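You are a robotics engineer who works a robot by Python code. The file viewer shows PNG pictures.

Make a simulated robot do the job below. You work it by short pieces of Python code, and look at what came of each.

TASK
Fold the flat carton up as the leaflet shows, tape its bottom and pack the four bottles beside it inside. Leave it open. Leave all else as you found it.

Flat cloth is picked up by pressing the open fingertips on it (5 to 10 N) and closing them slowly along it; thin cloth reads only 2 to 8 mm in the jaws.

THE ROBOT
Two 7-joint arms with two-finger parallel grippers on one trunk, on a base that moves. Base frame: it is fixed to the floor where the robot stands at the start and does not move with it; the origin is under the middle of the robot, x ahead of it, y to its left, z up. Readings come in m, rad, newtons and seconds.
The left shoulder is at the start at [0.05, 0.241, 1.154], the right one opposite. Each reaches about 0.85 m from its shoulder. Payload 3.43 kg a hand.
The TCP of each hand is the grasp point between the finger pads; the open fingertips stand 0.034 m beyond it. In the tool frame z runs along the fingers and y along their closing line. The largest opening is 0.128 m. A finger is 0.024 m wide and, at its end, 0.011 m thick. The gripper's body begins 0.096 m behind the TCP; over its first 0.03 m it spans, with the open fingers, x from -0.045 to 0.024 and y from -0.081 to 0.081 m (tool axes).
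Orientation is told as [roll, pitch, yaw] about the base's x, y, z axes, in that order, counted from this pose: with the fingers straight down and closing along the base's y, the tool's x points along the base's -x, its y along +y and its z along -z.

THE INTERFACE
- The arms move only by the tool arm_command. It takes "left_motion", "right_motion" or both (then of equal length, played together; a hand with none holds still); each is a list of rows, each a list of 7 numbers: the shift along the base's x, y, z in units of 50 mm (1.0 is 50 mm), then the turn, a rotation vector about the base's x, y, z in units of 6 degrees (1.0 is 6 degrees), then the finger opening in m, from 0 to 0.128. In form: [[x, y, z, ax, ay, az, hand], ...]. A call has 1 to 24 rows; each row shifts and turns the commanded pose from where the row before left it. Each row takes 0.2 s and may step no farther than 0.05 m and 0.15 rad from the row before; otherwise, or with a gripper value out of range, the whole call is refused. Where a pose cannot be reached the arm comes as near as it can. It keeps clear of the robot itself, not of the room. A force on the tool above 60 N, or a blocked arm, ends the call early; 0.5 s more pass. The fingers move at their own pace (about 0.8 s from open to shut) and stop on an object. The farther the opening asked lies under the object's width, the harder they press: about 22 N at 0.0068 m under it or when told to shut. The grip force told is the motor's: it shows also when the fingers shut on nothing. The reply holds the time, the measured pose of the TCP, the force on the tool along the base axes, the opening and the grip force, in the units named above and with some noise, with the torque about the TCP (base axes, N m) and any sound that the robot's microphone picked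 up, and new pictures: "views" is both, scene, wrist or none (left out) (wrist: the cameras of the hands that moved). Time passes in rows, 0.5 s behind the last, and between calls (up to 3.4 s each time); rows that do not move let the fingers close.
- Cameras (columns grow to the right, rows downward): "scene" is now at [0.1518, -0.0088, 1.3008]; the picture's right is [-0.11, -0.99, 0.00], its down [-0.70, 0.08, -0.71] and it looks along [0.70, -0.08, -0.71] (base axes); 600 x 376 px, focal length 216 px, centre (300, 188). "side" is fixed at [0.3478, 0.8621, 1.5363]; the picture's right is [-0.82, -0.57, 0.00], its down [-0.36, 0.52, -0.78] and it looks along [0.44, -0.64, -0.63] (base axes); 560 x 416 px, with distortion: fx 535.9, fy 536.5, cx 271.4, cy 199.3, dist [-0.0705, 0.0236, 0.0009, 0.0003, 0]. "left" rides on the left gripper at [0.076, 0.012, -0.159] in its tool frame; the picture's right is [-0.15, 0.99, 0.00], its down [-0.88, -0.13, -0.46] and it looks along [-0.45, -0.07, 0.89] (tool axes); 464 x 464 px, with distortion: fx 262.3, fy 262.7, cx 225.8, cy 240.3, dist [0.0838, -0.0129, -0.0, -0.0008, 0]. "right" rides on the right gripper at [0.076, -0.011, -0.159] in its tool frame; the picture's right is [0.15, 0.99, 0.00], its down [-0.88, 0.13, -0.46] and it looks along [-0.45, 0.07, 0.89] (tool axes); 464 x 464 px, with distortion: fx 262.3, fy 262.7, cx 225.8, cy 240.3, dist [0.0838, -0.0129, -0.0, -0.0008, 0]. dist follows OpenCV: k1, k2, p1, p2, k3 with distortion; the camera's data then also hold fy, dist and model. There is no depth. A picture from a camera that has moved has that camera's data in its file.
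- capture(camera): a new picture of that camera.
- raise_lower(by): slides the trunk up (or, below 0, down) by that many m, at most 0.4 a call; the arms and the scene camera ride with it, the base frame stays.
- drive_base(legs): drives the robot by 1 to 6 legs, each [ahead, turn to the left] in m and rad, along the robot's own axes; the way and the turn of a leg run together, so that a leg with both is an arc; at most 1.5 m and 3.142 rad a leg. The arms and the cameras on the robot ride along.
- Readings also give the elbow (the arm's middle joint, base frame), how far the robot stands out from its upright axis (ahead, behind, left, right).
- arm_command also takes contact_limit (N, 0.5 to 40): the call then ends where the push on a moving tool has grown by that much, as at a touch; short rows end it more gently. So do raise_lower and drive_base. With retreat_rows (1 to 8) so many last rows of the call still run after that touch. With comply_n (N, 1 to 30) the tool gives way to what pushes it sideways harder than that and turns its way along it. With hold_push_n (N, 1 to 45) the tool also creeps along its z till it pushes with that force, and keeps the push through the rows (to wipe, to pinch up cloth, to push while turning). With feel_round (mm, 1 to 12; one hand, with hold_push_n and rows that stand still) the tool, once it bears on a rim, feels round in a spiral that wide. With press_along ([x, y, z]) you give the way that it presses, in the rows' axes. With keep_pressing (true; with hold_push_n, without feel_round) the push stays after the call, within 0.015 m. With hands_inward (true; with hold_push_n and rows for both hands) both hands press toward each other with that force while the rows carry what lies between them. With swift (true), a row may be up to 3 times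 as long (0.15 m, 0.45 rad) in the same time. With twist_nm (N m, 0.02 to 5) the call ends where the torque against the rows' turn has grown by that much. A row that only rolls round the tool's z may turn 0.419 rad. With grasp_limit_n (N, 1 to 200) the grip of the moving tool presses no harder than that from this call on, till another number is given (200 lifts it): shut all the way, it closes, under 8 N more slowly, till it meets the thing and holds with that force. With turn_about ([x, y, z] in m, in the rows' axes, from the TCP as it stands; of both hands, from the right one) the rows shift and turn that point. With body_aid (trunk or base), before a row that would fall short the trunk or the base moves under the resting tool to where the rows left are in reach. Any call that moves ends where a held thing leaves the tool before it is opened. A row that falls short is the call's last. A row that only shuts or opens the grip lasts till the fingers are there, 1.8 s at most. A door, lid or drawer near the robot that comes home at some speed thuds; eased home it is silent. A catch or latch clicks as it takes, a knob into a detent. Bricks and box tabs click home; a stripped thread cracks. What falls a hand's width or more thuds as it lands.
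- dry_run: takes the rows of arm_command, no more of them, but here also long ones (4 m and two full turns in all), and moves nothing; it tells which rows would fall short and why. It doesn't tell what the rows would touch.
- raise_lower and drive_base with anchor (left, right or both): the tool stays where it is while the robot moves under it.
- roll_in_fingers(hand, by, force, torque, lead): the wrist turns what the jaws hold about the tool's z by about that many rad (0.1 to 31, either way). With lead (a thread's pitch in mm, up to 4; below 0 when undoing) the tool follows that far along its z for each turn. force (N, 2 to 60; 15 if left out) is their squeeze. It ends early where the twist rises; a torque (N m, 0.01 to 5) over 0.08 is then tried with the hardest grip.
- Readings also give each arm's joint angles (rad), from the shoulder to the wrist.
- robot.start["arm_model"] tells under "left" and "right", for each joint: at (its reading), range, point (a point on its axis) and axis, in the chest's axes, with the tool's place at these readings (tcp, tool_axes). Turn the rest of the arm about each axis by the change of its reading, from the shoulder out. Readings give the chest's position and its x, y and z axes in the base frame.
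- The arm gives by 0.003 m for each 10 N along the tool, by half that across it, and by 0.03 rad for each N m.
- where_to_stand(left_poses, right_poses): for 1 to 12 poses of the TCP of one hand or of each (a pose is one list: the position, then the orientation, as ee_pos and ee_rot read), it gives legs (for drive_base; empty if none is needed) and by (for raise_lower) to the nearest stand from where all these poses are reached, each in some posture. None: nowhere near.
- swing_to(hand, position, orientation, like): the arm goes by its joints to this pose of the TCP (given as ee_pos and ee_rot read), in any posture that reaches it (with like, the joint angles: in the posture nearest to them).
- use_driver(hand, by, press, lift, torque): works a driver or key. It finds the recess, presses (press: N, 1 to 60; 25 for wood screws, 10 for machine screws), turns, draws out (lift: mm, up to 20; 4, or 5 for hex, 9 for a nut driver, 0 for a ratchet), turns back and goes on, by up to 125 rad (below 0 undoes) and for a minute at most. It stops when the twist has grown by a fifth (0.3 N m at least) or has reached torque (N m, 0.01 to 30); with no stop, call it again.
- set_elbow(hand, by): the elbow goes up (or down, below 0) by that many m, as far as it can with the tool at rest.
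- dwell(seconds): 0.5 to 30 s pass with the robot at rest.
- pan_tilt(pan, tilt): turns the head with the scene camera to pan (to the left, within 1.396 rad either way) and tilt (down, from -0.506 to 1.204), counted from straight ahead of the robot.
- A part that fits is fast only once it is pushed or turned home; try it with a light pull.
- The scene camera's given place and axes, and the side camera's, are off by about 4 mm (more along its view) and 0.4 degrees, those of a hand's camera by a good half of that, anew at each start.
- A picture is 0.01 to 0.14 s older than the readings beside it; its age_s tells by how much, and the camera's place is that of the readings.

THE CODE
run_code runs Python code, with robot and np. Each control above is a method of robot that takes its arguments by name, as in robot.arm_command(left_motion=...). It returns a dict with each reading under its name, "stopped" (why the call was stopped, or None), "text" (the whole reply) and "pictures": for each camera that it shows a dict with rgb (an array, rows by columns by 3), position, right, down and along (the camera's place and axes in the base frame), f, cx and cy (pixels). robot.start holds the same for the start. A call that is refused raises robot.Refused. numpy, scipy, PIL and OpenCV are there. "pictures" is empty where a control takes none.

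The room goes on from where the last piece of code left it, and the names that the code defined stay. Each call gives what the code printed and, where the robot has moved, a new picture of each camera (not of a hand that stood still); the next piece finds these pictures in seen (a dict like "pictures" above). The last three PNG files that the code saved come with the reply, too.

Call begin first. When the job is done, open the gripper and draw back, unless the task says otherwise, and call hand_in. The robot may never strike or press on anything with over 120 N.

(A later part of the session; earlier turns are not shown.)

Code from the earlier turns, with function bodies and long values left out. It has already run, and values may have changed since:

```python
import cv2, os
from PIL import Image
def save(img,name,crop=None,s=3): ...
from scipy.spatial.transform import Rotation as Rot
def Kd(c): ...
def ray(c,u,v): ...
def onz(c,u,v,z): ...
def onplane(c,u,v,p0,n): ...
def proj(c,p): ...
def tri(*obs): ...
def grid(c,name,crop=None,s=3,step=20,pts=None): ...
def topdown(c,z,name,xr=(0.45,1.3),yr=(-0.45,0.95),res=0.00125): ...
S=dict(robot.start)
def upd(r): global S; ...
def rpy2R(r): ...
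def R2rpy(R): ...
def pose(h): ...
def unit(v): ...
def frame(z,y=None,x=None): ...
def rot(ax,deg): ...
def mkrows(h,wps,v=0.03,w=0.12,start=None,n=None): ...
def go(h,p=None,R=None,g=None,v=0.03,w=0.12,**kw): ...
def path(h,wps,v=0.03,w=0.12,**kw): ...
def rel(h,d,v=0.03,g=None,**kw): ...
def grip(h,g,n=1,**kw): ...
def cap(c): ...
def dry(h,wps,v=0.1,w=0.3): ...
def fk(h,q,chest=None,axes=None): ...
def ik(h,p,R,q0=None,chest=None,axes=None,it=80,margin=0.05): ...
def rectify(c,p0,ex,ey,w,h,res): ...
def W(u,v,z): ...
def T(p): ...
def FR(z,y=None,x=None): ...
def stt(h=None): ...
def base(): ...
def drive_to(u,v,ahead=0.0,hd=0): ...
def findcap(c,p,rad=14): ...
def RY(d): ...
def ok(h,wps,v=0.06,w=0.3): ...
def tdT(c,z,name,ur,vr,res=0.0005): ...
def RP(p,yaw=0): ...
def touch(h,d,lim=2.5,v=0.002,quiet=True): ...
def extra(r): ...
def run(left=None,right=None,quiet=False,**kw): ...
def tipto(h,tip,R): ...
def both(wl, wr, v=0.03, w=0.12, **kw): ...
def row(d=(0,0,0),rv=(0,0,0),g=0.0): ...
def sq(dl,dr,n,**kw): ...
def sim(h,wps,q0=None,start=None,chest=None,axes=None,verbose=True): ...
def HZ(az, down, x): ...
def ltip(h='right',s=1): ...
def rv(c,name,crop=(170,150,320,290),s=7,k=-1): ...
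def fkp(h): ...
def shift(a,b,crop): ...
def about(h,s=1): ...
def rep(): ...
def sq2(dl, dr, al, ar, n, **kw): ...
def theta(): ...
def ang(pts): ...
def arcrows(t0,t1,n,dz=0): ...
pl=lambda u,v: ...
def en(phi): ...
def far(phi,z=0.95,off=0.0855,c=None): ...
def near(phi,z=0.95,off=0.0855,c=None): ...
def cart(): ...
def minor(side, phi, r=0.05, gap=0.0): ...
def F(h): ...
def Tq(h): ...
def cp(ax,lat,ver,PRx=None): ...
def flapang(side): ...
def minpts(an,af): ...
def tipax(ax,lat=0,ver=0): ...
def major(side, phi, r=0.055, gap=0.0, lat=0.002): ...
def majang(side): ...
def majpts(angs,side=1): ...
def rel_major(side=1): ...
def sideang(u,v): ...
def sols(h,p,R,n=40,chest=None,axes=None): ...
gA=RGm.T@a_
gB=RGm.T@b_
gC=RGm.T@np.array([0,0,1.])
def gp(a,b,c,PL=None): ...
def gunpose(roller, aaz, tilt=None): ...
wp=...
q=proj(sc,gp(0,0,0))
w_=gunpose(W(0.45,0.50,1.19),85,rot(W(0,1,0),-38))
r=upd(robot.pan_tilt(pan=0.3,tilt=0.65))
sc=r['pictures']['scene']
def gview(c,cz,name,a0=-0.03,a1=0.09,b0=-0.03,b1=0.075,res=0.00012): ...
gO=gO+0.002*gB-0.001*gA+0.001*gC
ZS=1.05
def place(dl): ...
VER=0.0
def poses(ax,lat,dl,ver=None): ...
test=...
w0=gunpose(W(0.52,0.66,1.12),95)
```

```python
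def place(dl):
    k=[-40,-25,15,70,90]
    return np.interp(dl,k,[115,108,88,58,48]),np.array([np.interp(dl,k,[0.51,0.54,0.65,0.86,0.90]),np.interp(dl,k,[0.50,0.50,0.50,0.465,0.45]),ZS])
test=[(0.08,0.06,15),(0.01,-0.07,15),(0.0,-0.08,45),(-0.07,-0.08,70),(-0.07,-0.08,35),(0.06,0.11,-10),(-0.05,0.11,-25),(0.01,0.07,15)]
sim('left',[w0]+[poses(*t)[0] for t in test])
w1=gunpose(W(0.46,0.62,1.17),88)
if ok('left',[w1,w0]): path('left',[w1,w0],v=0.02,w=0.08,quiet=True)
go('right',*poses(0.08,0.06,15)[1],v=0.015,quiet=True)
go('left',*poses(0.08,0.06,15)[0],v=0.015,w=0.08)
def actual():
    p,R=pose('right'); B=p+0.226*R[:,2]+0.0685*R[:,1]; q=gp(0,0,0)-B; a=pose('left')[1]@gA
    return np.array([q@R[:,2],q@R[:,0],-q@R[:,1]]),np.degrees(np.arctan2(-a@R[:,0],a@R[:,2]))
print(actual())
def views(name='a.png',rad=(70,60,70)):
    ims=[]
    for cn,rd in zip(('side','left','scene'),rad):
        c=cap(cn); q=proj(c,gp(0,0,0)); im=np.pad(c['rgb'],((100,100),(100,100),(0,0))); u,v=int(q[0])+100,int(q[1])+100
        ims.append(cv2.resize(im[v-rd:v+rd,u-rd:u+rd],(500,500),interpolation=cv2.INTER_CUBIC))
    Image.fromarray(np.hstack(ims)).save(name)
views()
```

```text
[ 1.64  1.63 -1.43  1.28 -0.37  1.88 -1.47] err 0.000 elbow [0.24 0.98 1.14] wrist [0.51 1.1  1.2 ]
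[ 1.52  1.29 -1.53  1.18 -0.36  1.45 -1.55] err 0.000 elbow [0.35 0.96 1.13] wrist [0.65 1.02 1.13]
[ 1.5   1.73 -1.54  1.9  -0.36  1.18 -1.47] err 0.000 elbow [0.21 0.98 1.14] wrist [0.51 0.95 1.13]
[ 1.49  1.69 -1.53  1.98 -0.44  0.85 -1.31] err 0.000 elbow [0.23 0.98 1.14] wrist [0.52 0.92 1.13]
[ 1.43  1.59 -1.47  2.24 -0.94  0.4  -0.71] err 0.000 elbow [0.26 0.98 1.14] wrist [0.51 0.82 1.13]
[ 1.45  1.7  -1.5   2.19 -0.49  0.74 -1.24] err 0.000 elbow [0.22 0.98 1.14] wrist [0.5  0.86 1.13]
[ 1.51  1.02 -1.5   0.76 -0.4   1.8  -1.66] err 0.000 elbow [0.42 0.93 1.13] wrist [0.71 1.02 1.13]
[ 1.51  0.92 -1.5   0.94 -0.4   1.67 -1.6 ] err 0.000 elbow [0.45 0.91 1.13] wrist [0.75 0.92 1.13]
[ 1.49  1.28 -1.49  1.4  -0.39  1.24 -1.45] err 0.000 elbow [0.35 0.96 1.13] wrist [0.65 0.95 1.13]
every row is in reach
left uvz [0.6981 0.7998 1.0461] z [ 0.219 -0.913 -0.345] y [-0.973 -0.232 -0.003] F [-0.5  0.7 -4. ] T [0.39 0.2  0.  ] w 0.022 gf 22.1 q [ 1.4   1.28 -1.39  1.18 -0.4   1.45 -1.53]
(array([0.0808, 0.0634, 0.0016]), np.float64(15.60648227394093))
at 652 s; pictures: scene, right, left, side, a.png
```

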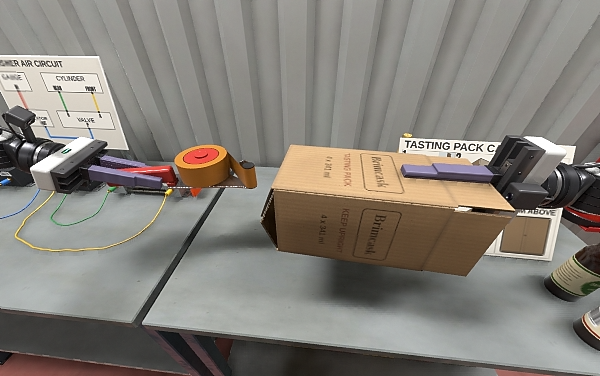

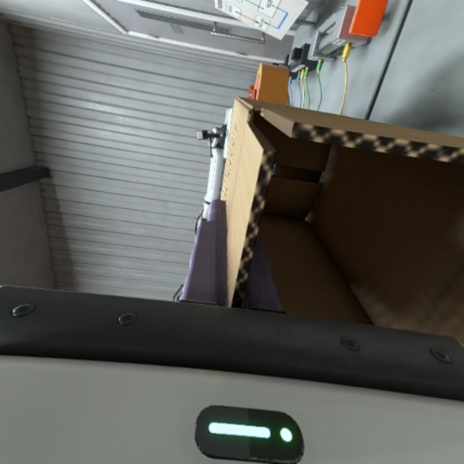

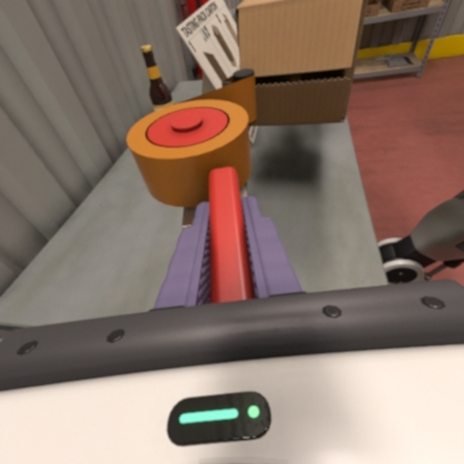

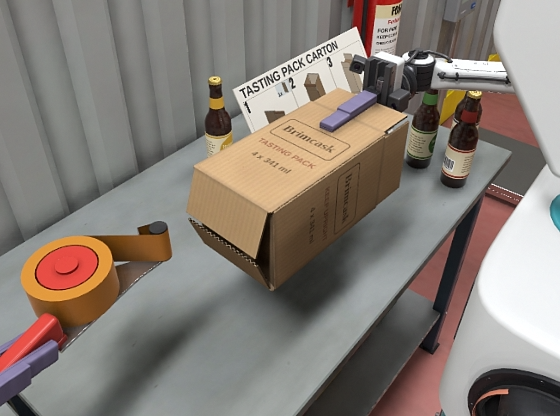

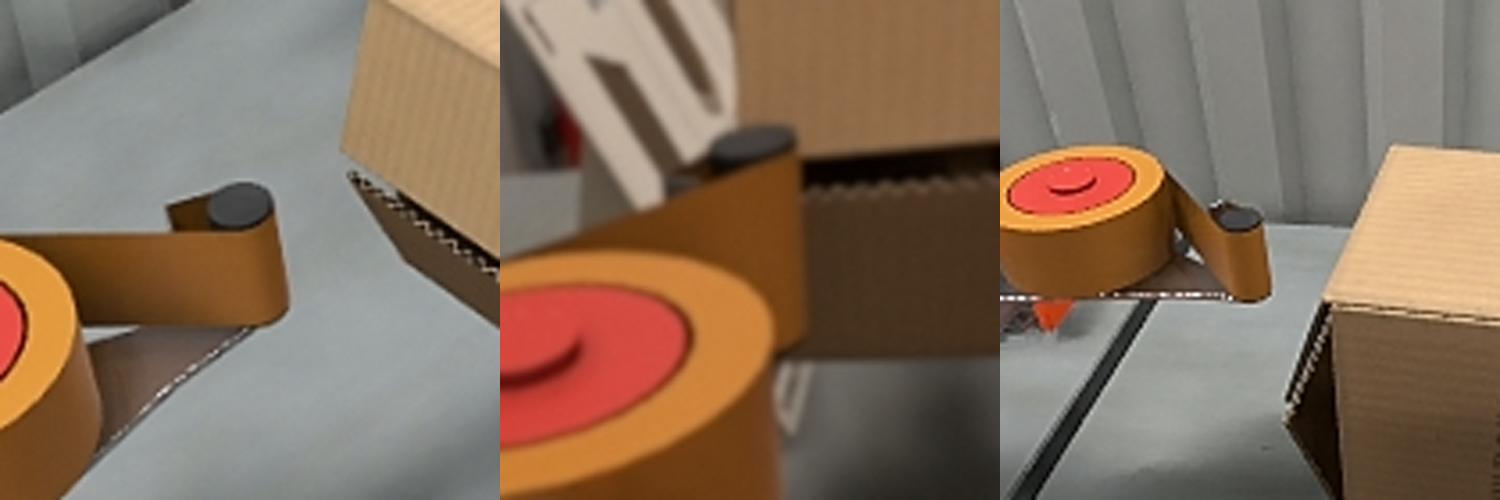

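```python
sd,sc,cl=seen['side'],seen['scene'],seen['left']
PR=pose('right')
def inC(p):
    pr,R=pose('right'); q=p-(pr+0.226*R[:,2]+0.0685*R[:,1]); return np.array([q@R[:,2],q@R[:,0],-q@R[:,1]])
grid(sd,'a.png',(135,155,295,300),6,10); grid(sc,'b.png',(225,135,305,260),7,10); grid(cl,'c.png',(215,0,375,135),6,10)
```

```text
at 652 s; pictures: a.png, b.png, c.png
```

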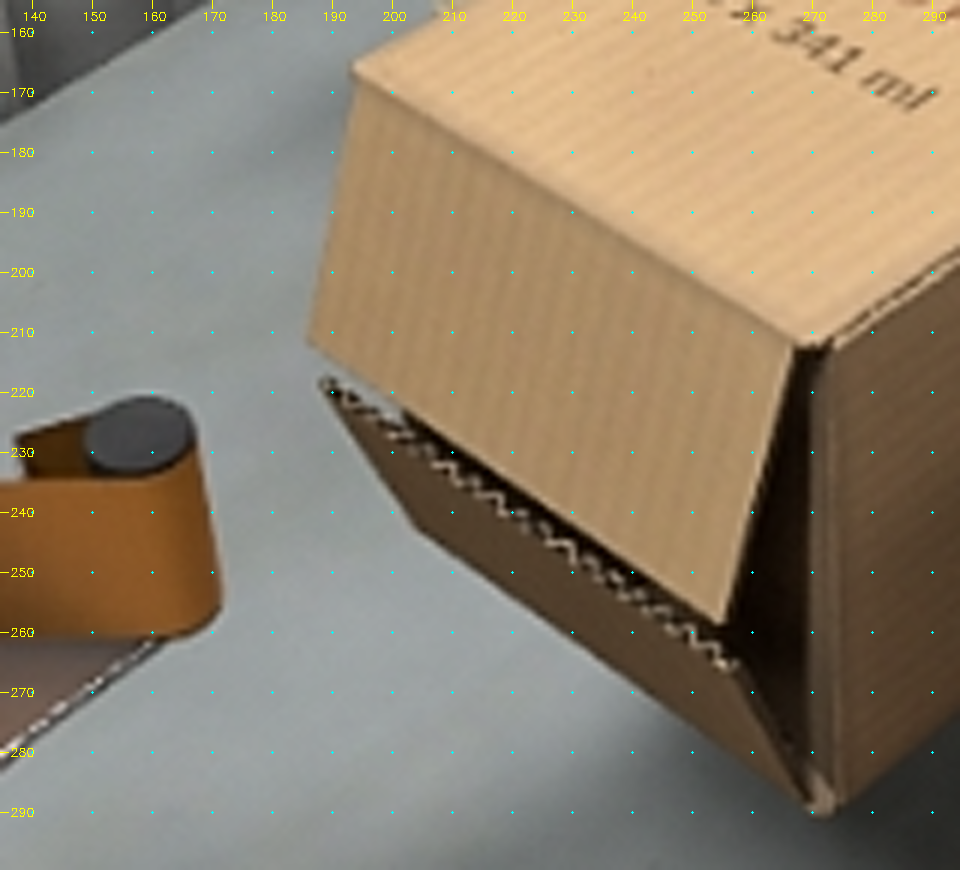

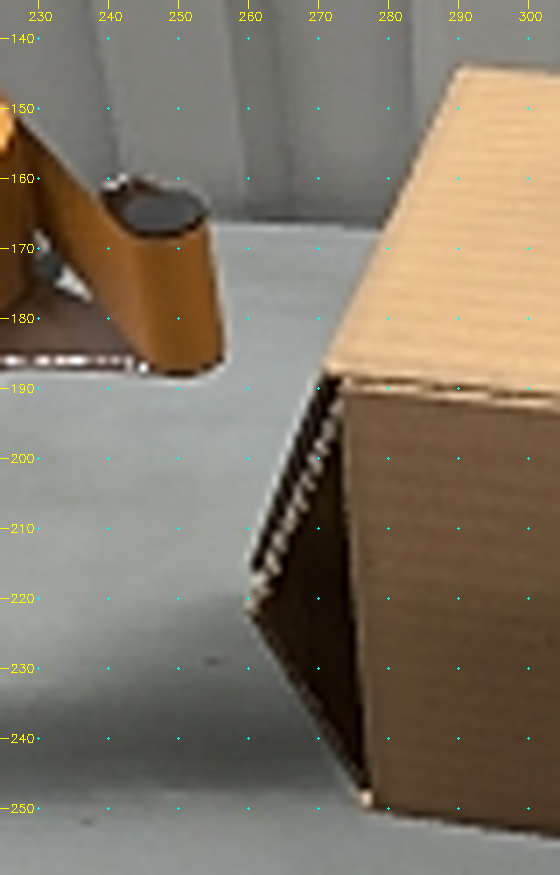

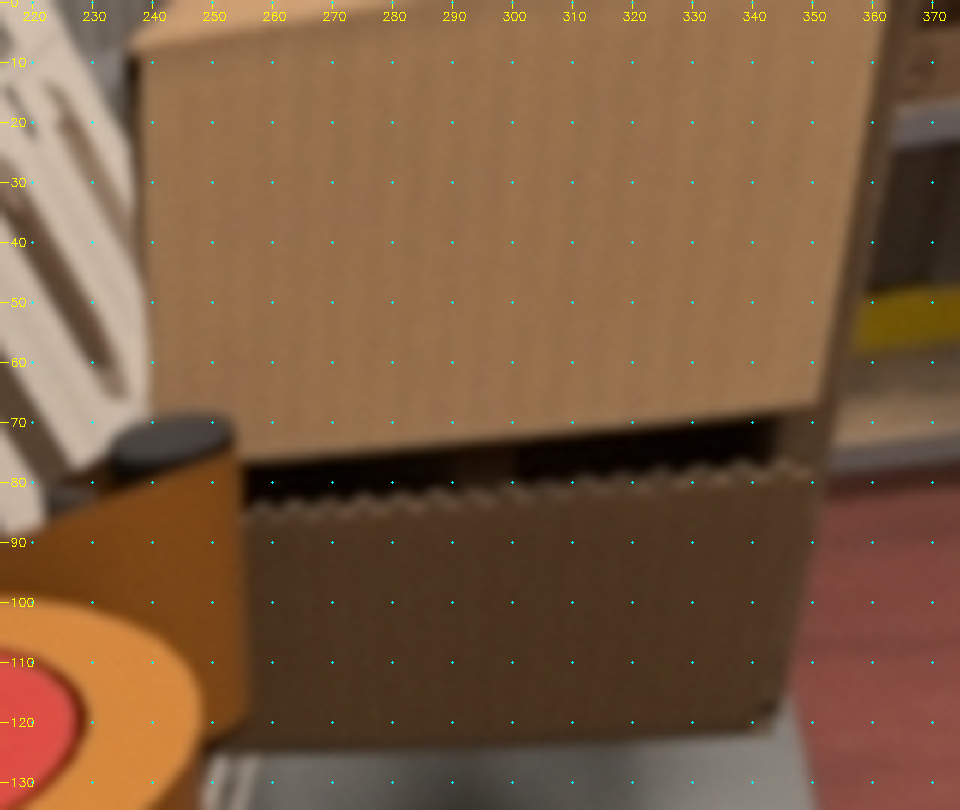

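```python
for n,ob in dict(roller_top=[(sd,157.7,227.3),(sc,247.7,165),(cl,243.3,73.3)],
  up_near=[(sd,255.3,258.8),(sc,260,215.5),(cl,351,66.5)],
  lo_near=[(sd,256,266.7),(sc,259.7,222),(cl,350,79)],
  up_far=[(sd,185.8,212),(cl,241,78)],
  top_far=[(sd,193.5,166),(sc,290,144.2),(cl,236.5,8)],
  top_near=[(sd,269,212),(sc,271,187.5)],
  bot_near=[(sd,272,290),(sc,277,249.5),(cl,344,121.5)]).items():
    p,e=tri(*ob); print(n,inC(p),e)
print(actual())
```

```text
roller_top [0.0837 0.06   0.028 ] [0.0012 0.0021 0.001 ]
up_near [ 0.0263 -0.0569  0.0062] [0.0002 0.0011 0.0009]
lo_near [ 0.0274 -0.0587 -0.0064] [0.0005 0.0017 0.0012]
up_far [0.024  0.0769 0.0072] [0.0006 0.0006]
top_far [-0.0009  0.0801  0.0697] [0.0013 0.002  0.0007]
top_near [ 0.0023 -0.0594  0.0679] [0.0014 0.0014]
bot_near [ 0.0016 -0.0639 -0.0683] [0.0009 0.001  0.0003]
(array([0.0808, 0.0634, 0.0016]), np.float64(15.60648227394093))
at 652 s; pictures: none, as the robot has not moved
```

```python
def t2c(ax,lat): return ax-0.003-0.026*lat+0.0013, lat+0.009+0.026*(ax-0.083)+0.002
CUR=[0.083,0.051,15.0]; CMD=list(poses(0.08,0.06,15)); VER=-0.002
def steer(wps,v=0.004,w=3.0,still=3,log=True,**kw):
    global CUR,CMD
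    L=[];Rr_=[]
    for wp in wps:
        wp=np.array(wp,float); c0=np.array(CUR)
        k=max(1,int(np.ceil(np.linalg.norm((wp-c0)[:2])/v-1e-6)),int(np.ceil(abs(wp[2]-c0[2])/w-1e-6)))
        for j in range(1,k+1):
            s=c0+(wp-c0)*j/k; new=poses(*t2c(s[0],s[1]),s[2])
            for rows,(p0,R0_),(p1,R1) in zip((L,Rr_),CMD,new):
                rows.append([float(x) for x in list((p1-p0)/0.05)+list(np.degrees(Rot.from_matrix(R1@R0_.T).as_rotvec())/6)+[0.0]])
            CMD=list(new)
        CUR=list(wp)
    L+=[row()]*still; Rr_+=[row()]*still
    r=run(left=L,right=Rr_,quiet=True,**kw)
    if log: state()
    return r
def cforce():
    R=pose('right')[1]; f=(np.array(S['right_wrist_force'])+[0,0,0.95]-(np.array(S['left_wrist_force'])+[0,0,4.2]))/2
    return np.array([f@R[:,2],f@R[:,0],-f@R[:,1]])
def true_pos():
    q,d=actual(); ax=q[0]+0.002; lat=q[1]-0.012; return np.array([ax+0.026*lat-0.0013,lat-0.026*(ax-0.083)-0.002,q[2]+0.001]),d+1.5
def state():
    q,d=true_pos(); print('cmd',np.round(CUR,3),'is',np.round(q,4),round(d,1),'F on carton(ax,lat,ver)',np.round(cforce(),1),'Tr',Tq('right'),'Tl',Tq('left'),'w',S['left_grip_width'],S['right_grip_width'])
steer([(0.045,0.058,15)])
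steer([(0.028,0.058,15)],v=0.003)
steer([(0.014,0.058,15)],v=0.003)
steer([(0.009,0.058,15)],v=0.002)
views()
```

```text
cmd [ 0.045  0.058 15.   ] is [0.0457 0.06   0.0039] 17.2 F on carton(ax,lat,ver) [-0.   0.4  0.8] Tr [-0.12  0.01  0.01] Tl [0.42 0.21 0.  ] w 0.022 0.0029
cmd [ 0.028  0.058 15.   ] is [0.0289 0.0569 0.0052] 17.4 F on carton(ax,lat,ver) [-0.9 -0.2 -0.3] Tr [-0.11  0.01 -0.12] Tl [0.43 0.17 0.04] w 0.022 0.0029
cmd [ 0.014  0.058 15.   ] is [0.0188 0.0593 0.0037] 17.7 F on carton(ax,lat,ver) [-2.3  0.2 -0.1] Tr [-0.27  0.04 -0.17] Tl [0.41 0.17 0.07] w 0.022 0.0029
cmd [ 0.009  0.058 15.   ] is [0.0141 0.0583 0.0043] 17.9 F on carton(ax,lat,ver) [-3.5 -0.8 -0.2] Tr [-0.39 -0.   -0.22] Tl [0.42 0.19 0.09] w 0.022 0.0029
at 659 s; pictures: scene, left, side, a.png
```

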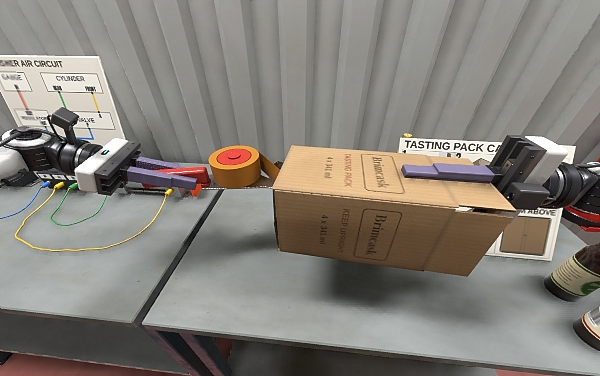

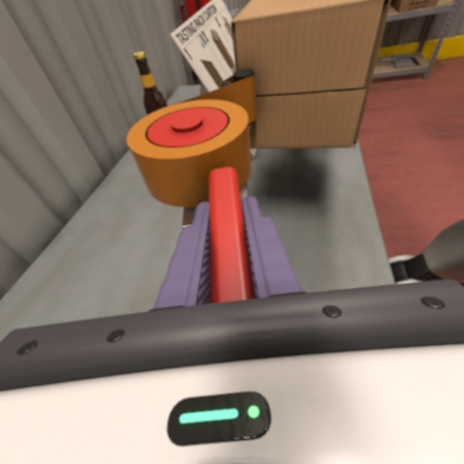

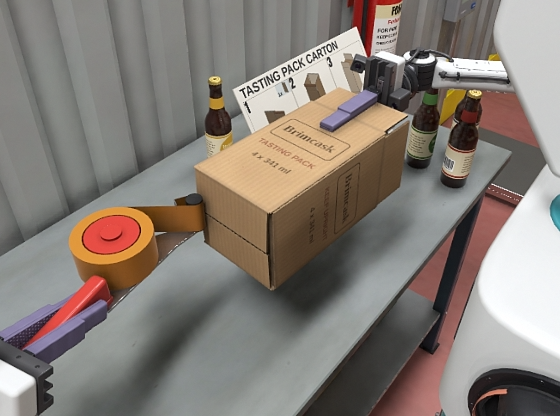

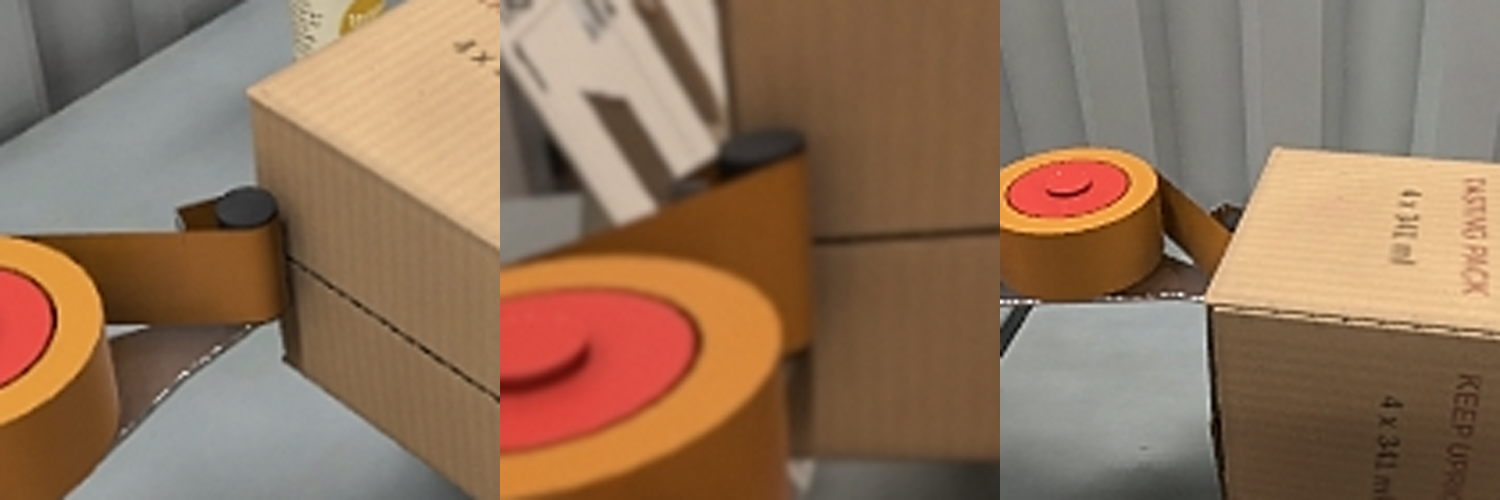

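```python
steer([(0.003,0.058,15)],v=0.002)
steer([(0.003,0.048,15)],v=0.002)
steer([(0.003,0.038,15)],v=0.002)
steer([(0.003,0.026,15)],v=0.002)
views()
```

```text
>> heard: rip
cmd [ 0.003  0.058 15.   ] is [0.011  0.0581 0.0044] 18.5 F on carton(ax,lat,ver) [-6.  -0.3  0.4] Tr [-0.39  0.05 -0.33] Tl [0.38 0.16 0.24] w 0.022 0.0029
  >> heard: rip
cmd [ 0.003  0.048 15.   ] is [0.0107 0.0504 0.0076] 18.5 F on carton(ax,lat,ver) [-5.9 -0.8  0.1] Tr [-0.45  0.05 -0.16] Tl [0.42 0.19 0.33] w 0.022 0.0029
  >> heard: rip
cmd [ 0.003  0.038 15.   ] is [0.0105 0.0398 0.0067] 18.4 F on carton(ax,lat,ver) [-5.5 -0.9  0.1] Tr [-0.43  0.03 -0.11] Tl [0.36 0.21 0.38] w 0.022 0.0029
  >> heard: rip
cmd [ 0.003  0.026 15.   ] is [0.011  0.0306 0.0065] 18.4 F on carton(ax,lat,ver) [-6.1 -1.2 -0.3] Tr [-0.52  0.07 -0.05] Tl [0.37 0.19 0.4 ] w 0.022 0.0029
at 666 s; pictures: scene, left, side, a.png
```

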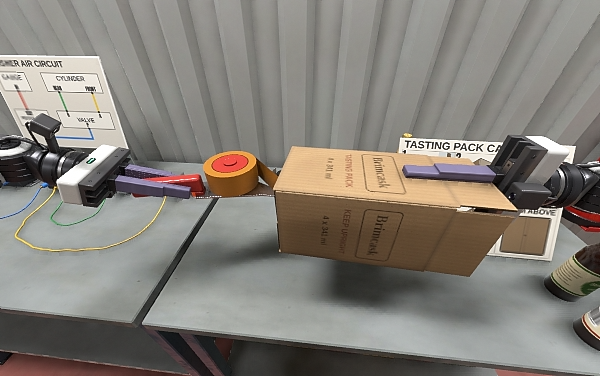

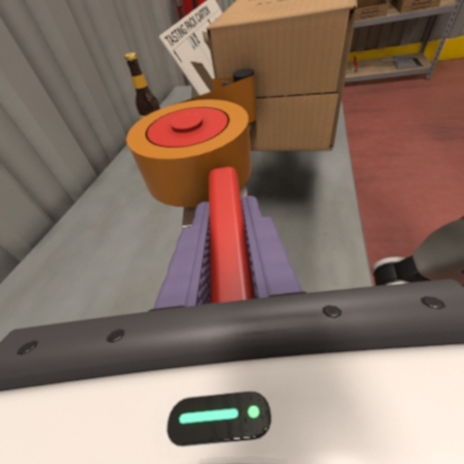

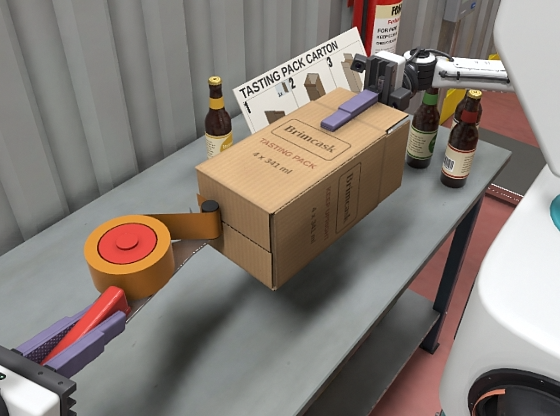

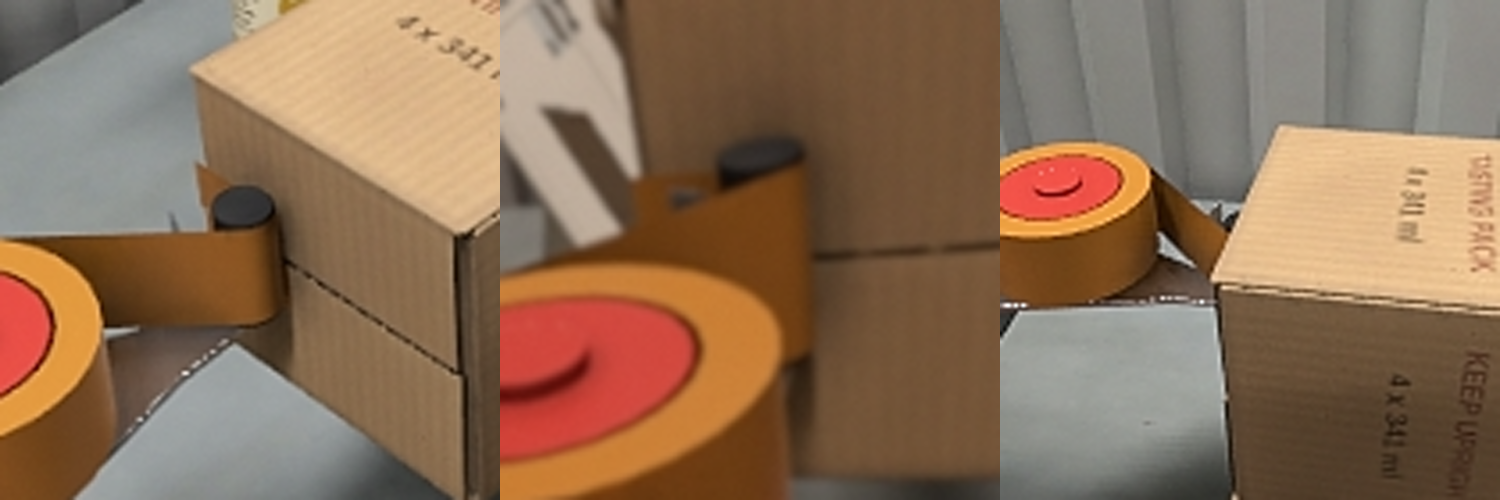

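```python
def Cmat(ax,lat,dl):
    r1=np.array([0.256+ax,lat+0.011]); p1=np.array([-r1[1],r1[0]])
    d=np.radians(dl+2); a=np.array([np.cos(d),-np.sin(d)]); b=np.array([np.sin(d),np.cos(d)]); r2=0.25*a+0.035*b; p2=np.array([-r2[1],r2[0]])
    return 1.1*(0.0006*np.eye(2)+0.03*(np.outer(p1,p1)+np.outer(p2,p2)+0.0685**2*np.eye(2)))
BIAS=np.array([-0.002,-0.001])
def cmdpt(ax,lat,nang,dl,f,drag=1.0):
    # nang: direction of the surface normal, 0 = bottom face, +90 = near wall, -90 = far wall
    t=np.radians(nang); N=np.array([np.cos(t),-np.sin(t)]); Tv=np.array([-np.sin(t),-np.cos(t)])
    q=np.array([ax,lat])+Cmat(ax,lat,dl)@(-f*N+drag*Tv)+BIAS
    return (q[0],q[1],dl)
print(cmdpt(0.011,0.0306,0,15,6),CUR)
for i,l in enumerate(np.linspace(0.015,-0.062,5)):
    VER=max(-0.007,VER-0.0013)
    steer([cmdpt(0.011,l,0,15+5*i,7)],v=0.003,w=1.5)
views()
```

```text
(np.float64(0.003497995977768239), np.float64(0.024624844447955478), 15) [np.float64(0.003), np.float64(0.026), np.float64(15.0)]
  >> heard: rip
cmd [ 0.003  0.008 15.   ] is [0.0107 0.013  0.0056] 18.0 F on carton(ax,lat,ver) [-5.9 -1.3 -0.1] Tr [-0.5   0.08  0.04] Tl [0.37 0.24 0.41] w 0.022 0.0029
  >> heard: rip, rip
cmd [ 0.002 -0.013 20.   ] is [ 0.0102 -0.0048  0.0027] 22.5 F on carton(ax,lat,ver) [-6.3 -1.4 -0.3] Tr [-0.54  0.1   0.18] Tl [0.36 0.24 0.49] w 0.022 0.003
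  >> heard: rip
cmd [ 0.001 -0.035 25.   ] is [ 0.0119 -0.0261  0.0045] 27.4 F on carton(ax,lat,ver) [-6.7 -1.7 -0.1] Tr [-0.53  0.15  0.35] Tl [0.39 0.19 0.69] w 0.022 0.003
  >> heard: rip
cmd [-0.    -0.056 30.   ] is [ 0.0114 -0.0456  0.002 ] 32.7 F on carton(ax,lat,ver) [-7.5 -0.5  0.3] Tr [-0.56  0.18  0.42] Tl [0.24 0.27 0.77] w 0.022 0.003
  >> heard: rip, rip
cmd [-0.002 -0.077 35.   ] is [ 0.0107 -0.063   0.0017] 37.5 F on carton(ax,lat,ver) [-6.7 -0.8  0.4] Tr [-0.56  0.2   0.56] Tl [0.3  0.31 0.95] w 0.022 0.003
at 677 s; pictures: scene, right, left, side, a.png
```

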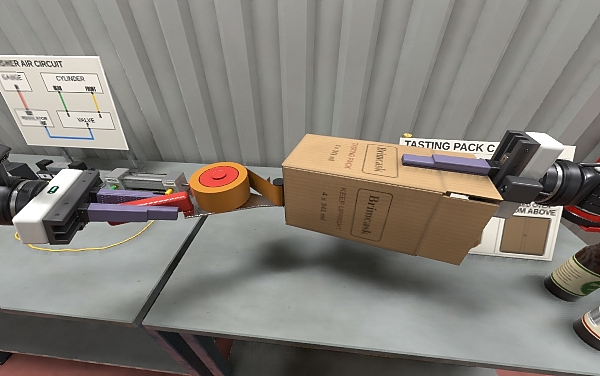

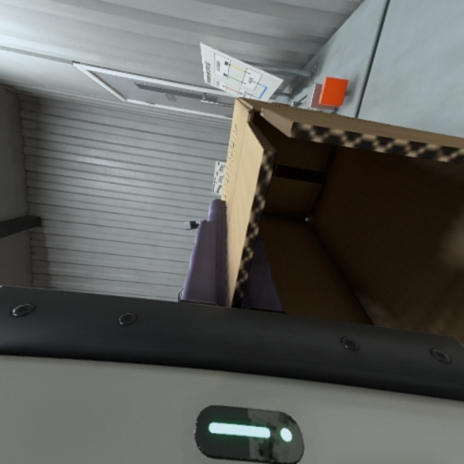

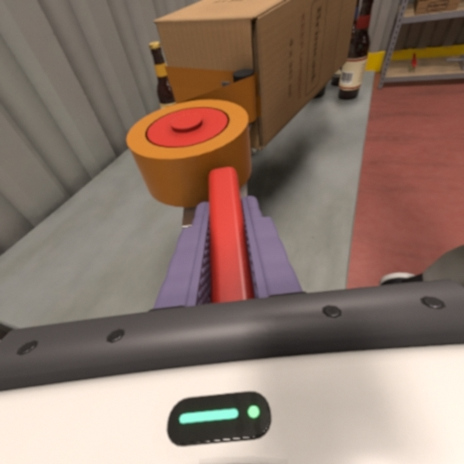

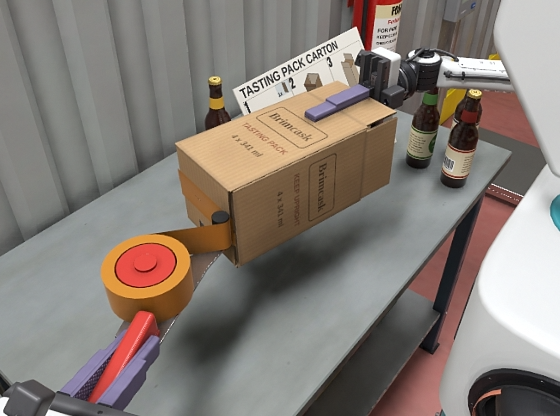

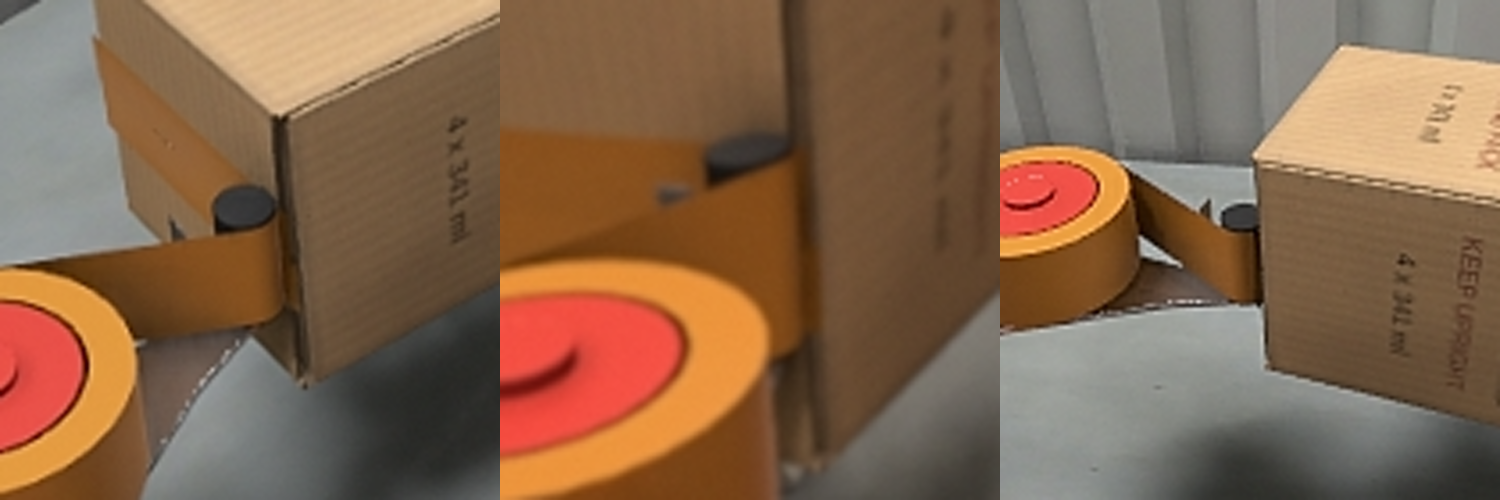

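```python
def corner(side,t): # side +1 near corner, -1 far corner; t = angle from the bottom face's normal
    a=np.radians(t); return -0.0055+0.0165*np.cos(a),-side*(0.070+0.0165*np.sin(a))
for t,dl,f in [(0,37,6),(25,45,5),(50,55,4.5),(70,63,4),(90,70,4)]:
    ax,lat=corner(1,t); steer([cmdpt(ax,lat,t,dl,f)],v=0.002,w=1.2)
views()
```

```text
cmd [-0.001 -0.084 37.   ] is [-0.0012 -0.0889 -0.0006] 39.3 F on carton(ax,lat,ver) [-0.9  2.2  0.4] Tr [-0.18 -0.08 -0.32] Tl [ 0.35  0.24 -0.26] w 0.022 0.0029
cmd [ 0.001 -0.081 45.   ] is [ 0.004  -0.0859  0.0005] 47.5 F on carton(ax,lat,ver) [-2.1  1.8  0.3] Tr [-0.29 -0.11 -0.41] Tl [ 0.38  0.3  -0.15] w 0.022 0.0029
cmd [-0.    -0.079 55.   ] is [ 0.0066 -0.0796 -0.0009] 57.8 F on carton(ax,lat,ver) [-3.   1.5  0.3] Tr [-0.33 -0.02 -0.27] Tl [0.38 0.34 0.16] w 0.022 0.0029
cmd [-0.002 -0.078 63.   ] is [ 0.0073 -0.0802 -0.    ] 66.0 F on carton(ax,lat,ver) [-3.3  2.7 -0.3] Tr [-0.33  0.01 -0.43] Tl [0.32 0.35 0.22] w 0.022 0.0029
cmd [-0.004 -0.076 70.   ] is [ 0.008  -0.0796  0.0015] 73.6 F on carton(ax,lat,ver) [-3.7  3.6 -0. ] Tr [-0.39 -0.06 -0.41] Tl [0.37 0.4  0.44] w 0.022 0.0029
at 687 s; pictures: scene, right, left, side, a.png
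```

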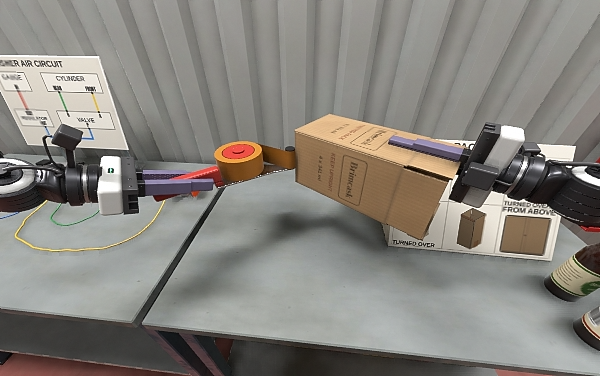

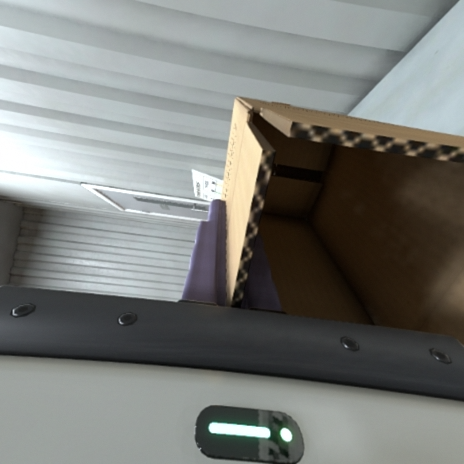

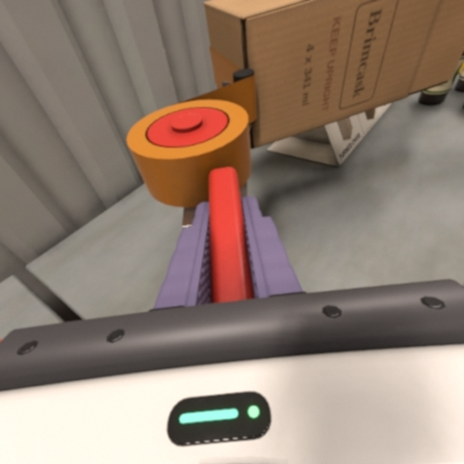

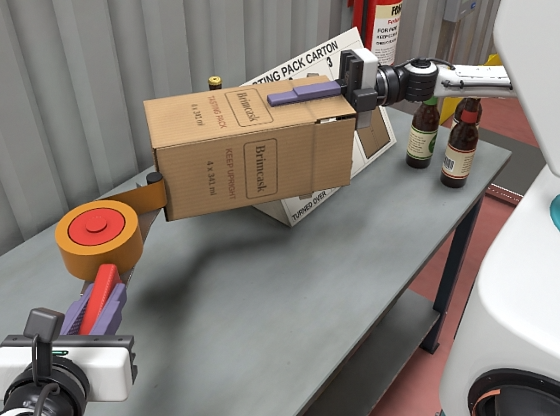

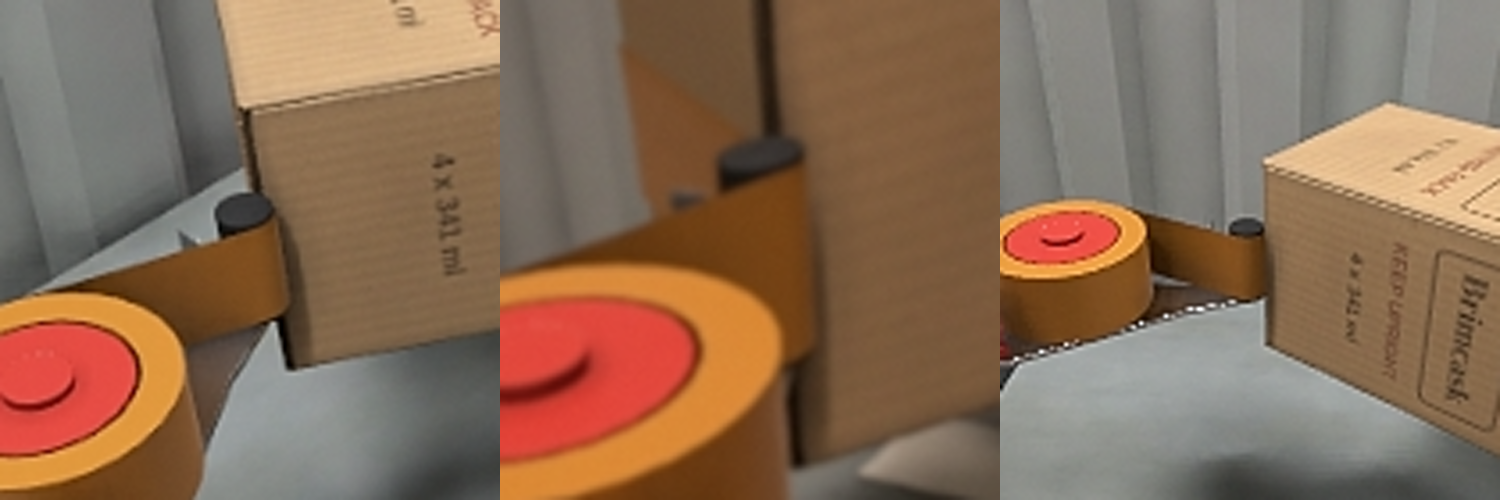

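```python
steer([(-0.002,-0.083,70),(-0.008,-0.084,70)],v=0.0015)
for ax in (-0.012,-0.03,-0.048,-0.066):
    steer([cmdpt(ax,-0.0875,90,70,4.5)],v=0.002)
views()
```

```text
cmd [-0.008 -0.084 70.   ] is [-0.0074 -0.0871  0.0006] 72.3 F on carton(ax,lat,ver) [-0.   2.3 -0.6] Tr [-0.16 -0.08 -0.5 ] Tl [ 0.3   0.35 -0.19] w 0.022 0.0029
  >> heard: rip
cmd [-0.01  -0.076 70.   ] is [-0.01   -0.0871  0.0009] 73.1 F on carton(ax,lat,ver) [-0.8  4.   0.3] Tr [-0.3  -0.26 -0.88] Tl [ 0.36  0.37 -0.3 ] w 0.022 0.003
  >> heard: rip
cmd [-0.028 -0.077 70.   ] is [-0.0295 -0.086   0.0015] 72.9 F on carton(ax,lat,ver) [-0.   4.3 -0.7] Tr [-0.3  -0.21 -0.79] Tl [ 0.33  0.41 -0.32] w 0.022 0.0029
  >> heard: rip
cmd [-0.047 -0.078 70.   ] is [-0.0464 -0.0852  0.0008] 72.6 F on carton(ax,lat,ver) [-0.6  4.  -0.2] Tr [-0.34 -0.19 -0.75] Tl [ 0.31  0.35 -0.26] w 0.022 0.0029
cmd [-0.065 -0.079 70.   ] is [-0.0667 -0.0855  0.0009] 72.5 F on carton(ax,lat,ver) [-0.8  4.  -0.6] Tr [-0.37 -0.2  -0.65] Tl [ 0.3   0.39 -0.36] w 0.022 0.0029
at 701 s; pictures: scene, left, side, a.png
```

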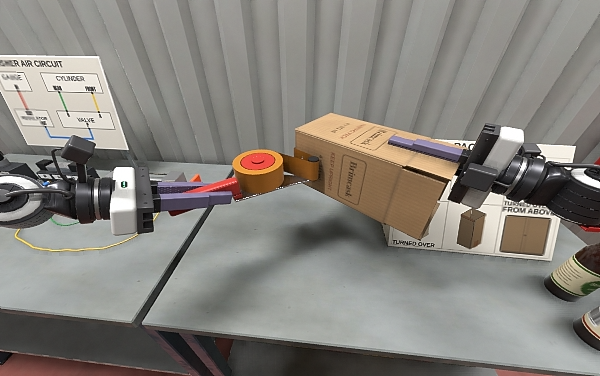

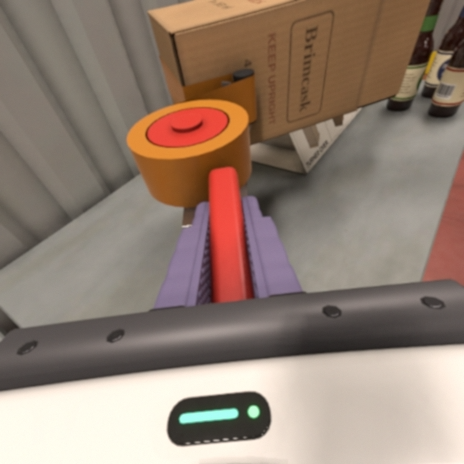

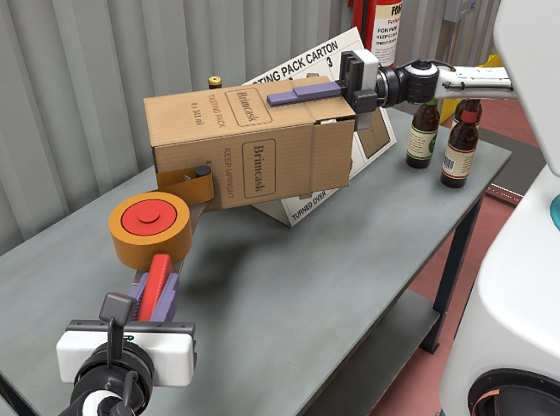

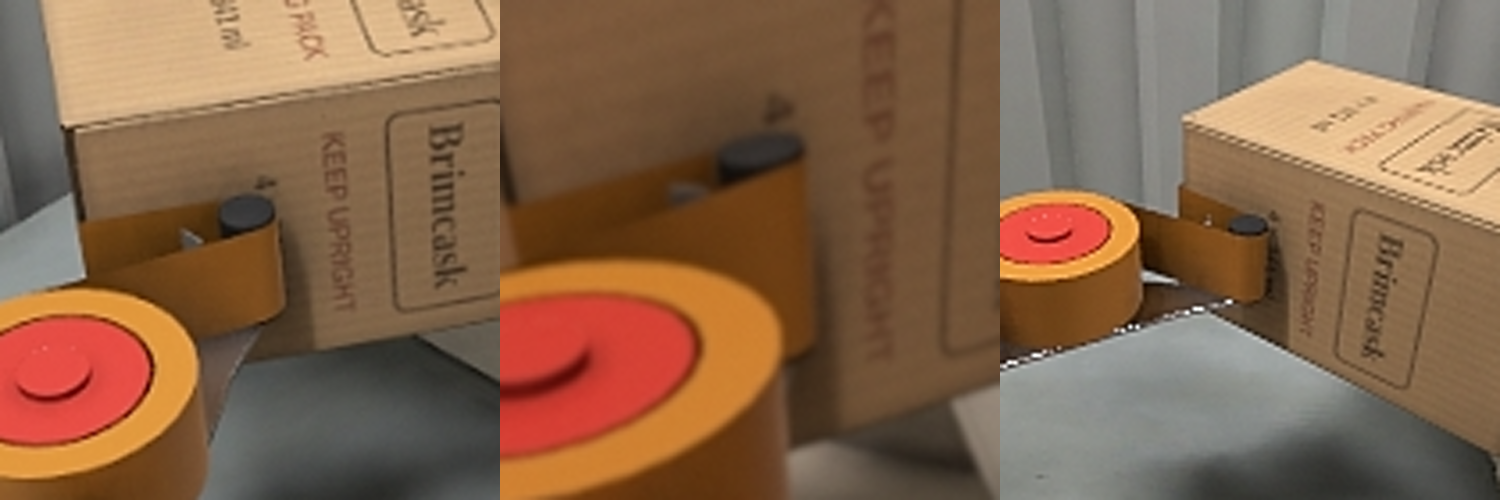

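```python
for dl in (58,50,44,39):
    r=steer([cmdpt(-0.066,-0.0865,90,dl,3.5,0.5)],v=0.002,w=1.5)
    if 'heard' in r['text'] and any(k not in ('rip','') for k in [x.strip() for x in r['text'].split('heard:')[1].split('\n')[0].split(',')]): break
views()
```

```text
cmd [-0.064 -0.078 58.   ] is [-0.0674 -0.0867 -0.0005] 60.1 F on carton(ax,lat,ver) [-0.6  4.6 -0.5] Tr [-0.32 -0.24 -0.7 ] Tl [ 0.31  0.31 -0.5 ] w 0.022 0.0029
cmd [-0.064 -0.077 50.   ] is [-0.0694 -0.0854  0.0005] 52.0 F on carton(ax,lat,ver) [ 0.5  4.2 -0.8] Tr [-0.3  -0.3  -0.73] Tl [ 0.29  0.27 -0.74] w 0.022 0.003
cmd [-0.064 -0.077 44.   ] is [-0.0692 -0.0877 -0.0004] 45.8 F on carton(ax,lat,ver) [0.2 4.7 0.3] Tr [-0.21 -0.33 -0.74] Tl [ 0.37  0.29 -0.87] w 0.022 0.003
cmd [-0.064 -0.076 39.   ] is [-0.0679 -0.0857 -0.0019] 41.8 F on carton(ax,lat,ver) [-0.4  4.  -0.2] Tr [-0.26 -0.31 -0.98] Tl [ 0.36  0.25 -0.5 ] w 0.022 0.003
at 708 s; pictures: scene, right, left, side, a.png
```

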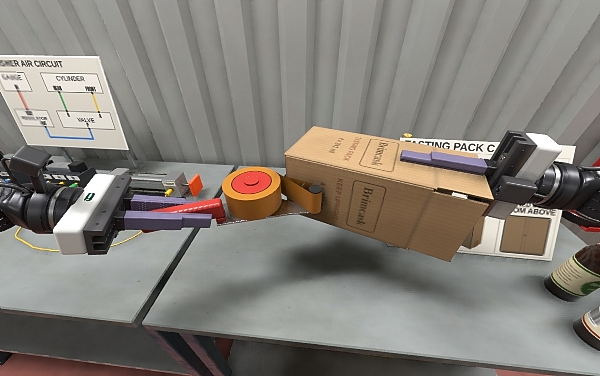

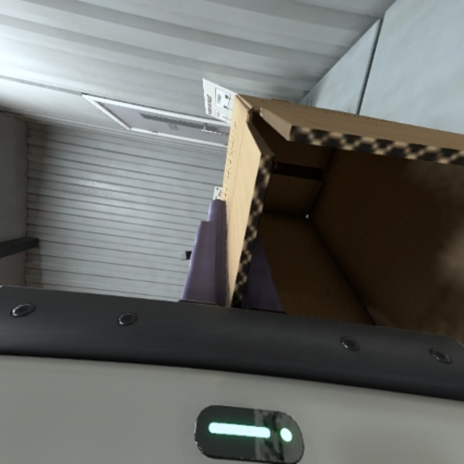

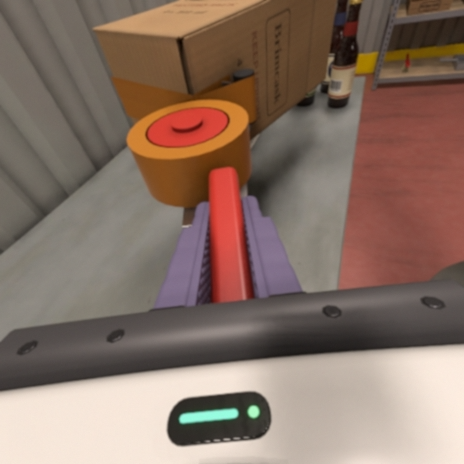

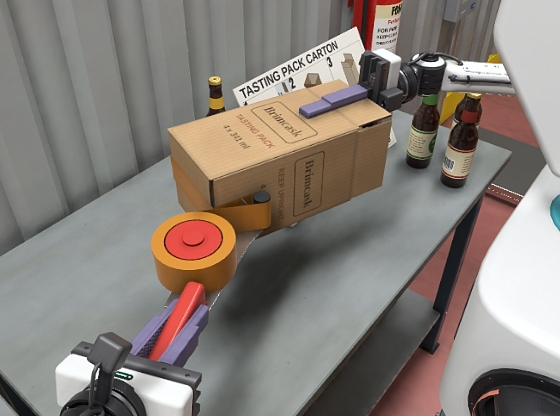

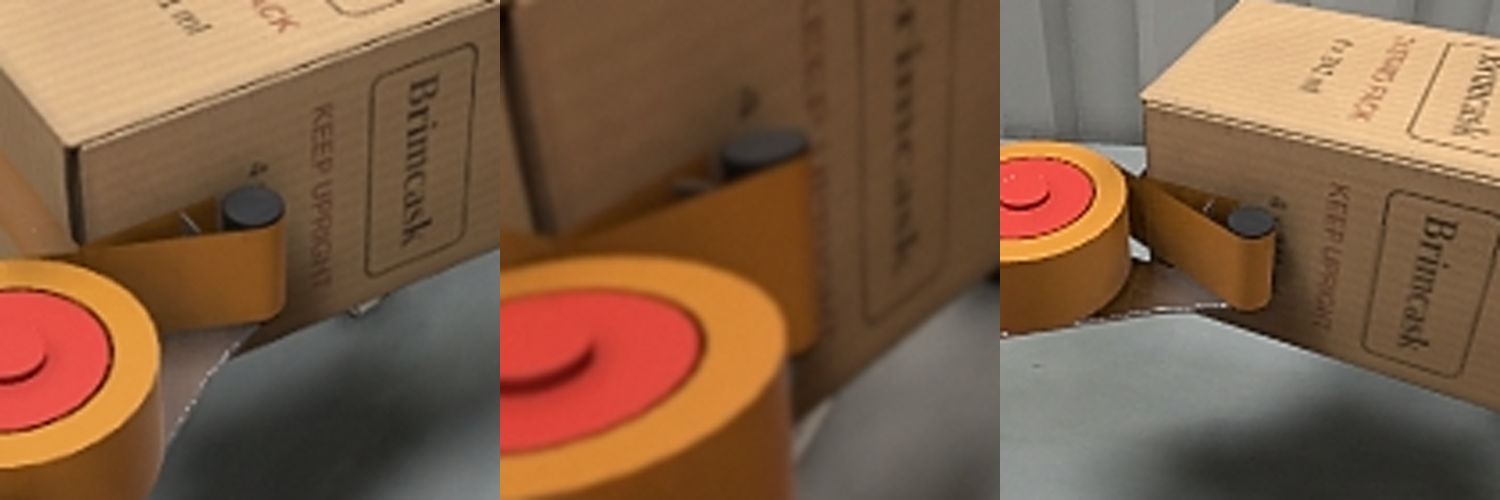

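```python
sd=cap('side'); sc=cap('scene')
def planview(c,ver,ax=(-0.10,0.07),lat=(-0.18,-0.05),res=0.00022):
    p,R=pose('right'); n=R[:,2]; x=R[:,0]; up=-R[:,1]; B=p+0.226*n+0.0685*R[:,1]+0.011*x
    return rectify(c,B+ax[1]*n+lat[1]*x+ver*up,-n,-x,ax[1]-ax[0],lat[1]-lat[0],res)
im=np.hstack([planview(sd,0.026),planview(sc,0.026)]); Image.fromarray(np.clip(255*(im/255.)**0.7,0,255).astype(np.uint8)).save('a.png')
```

```text
at 708 s; pictures: a.png
```

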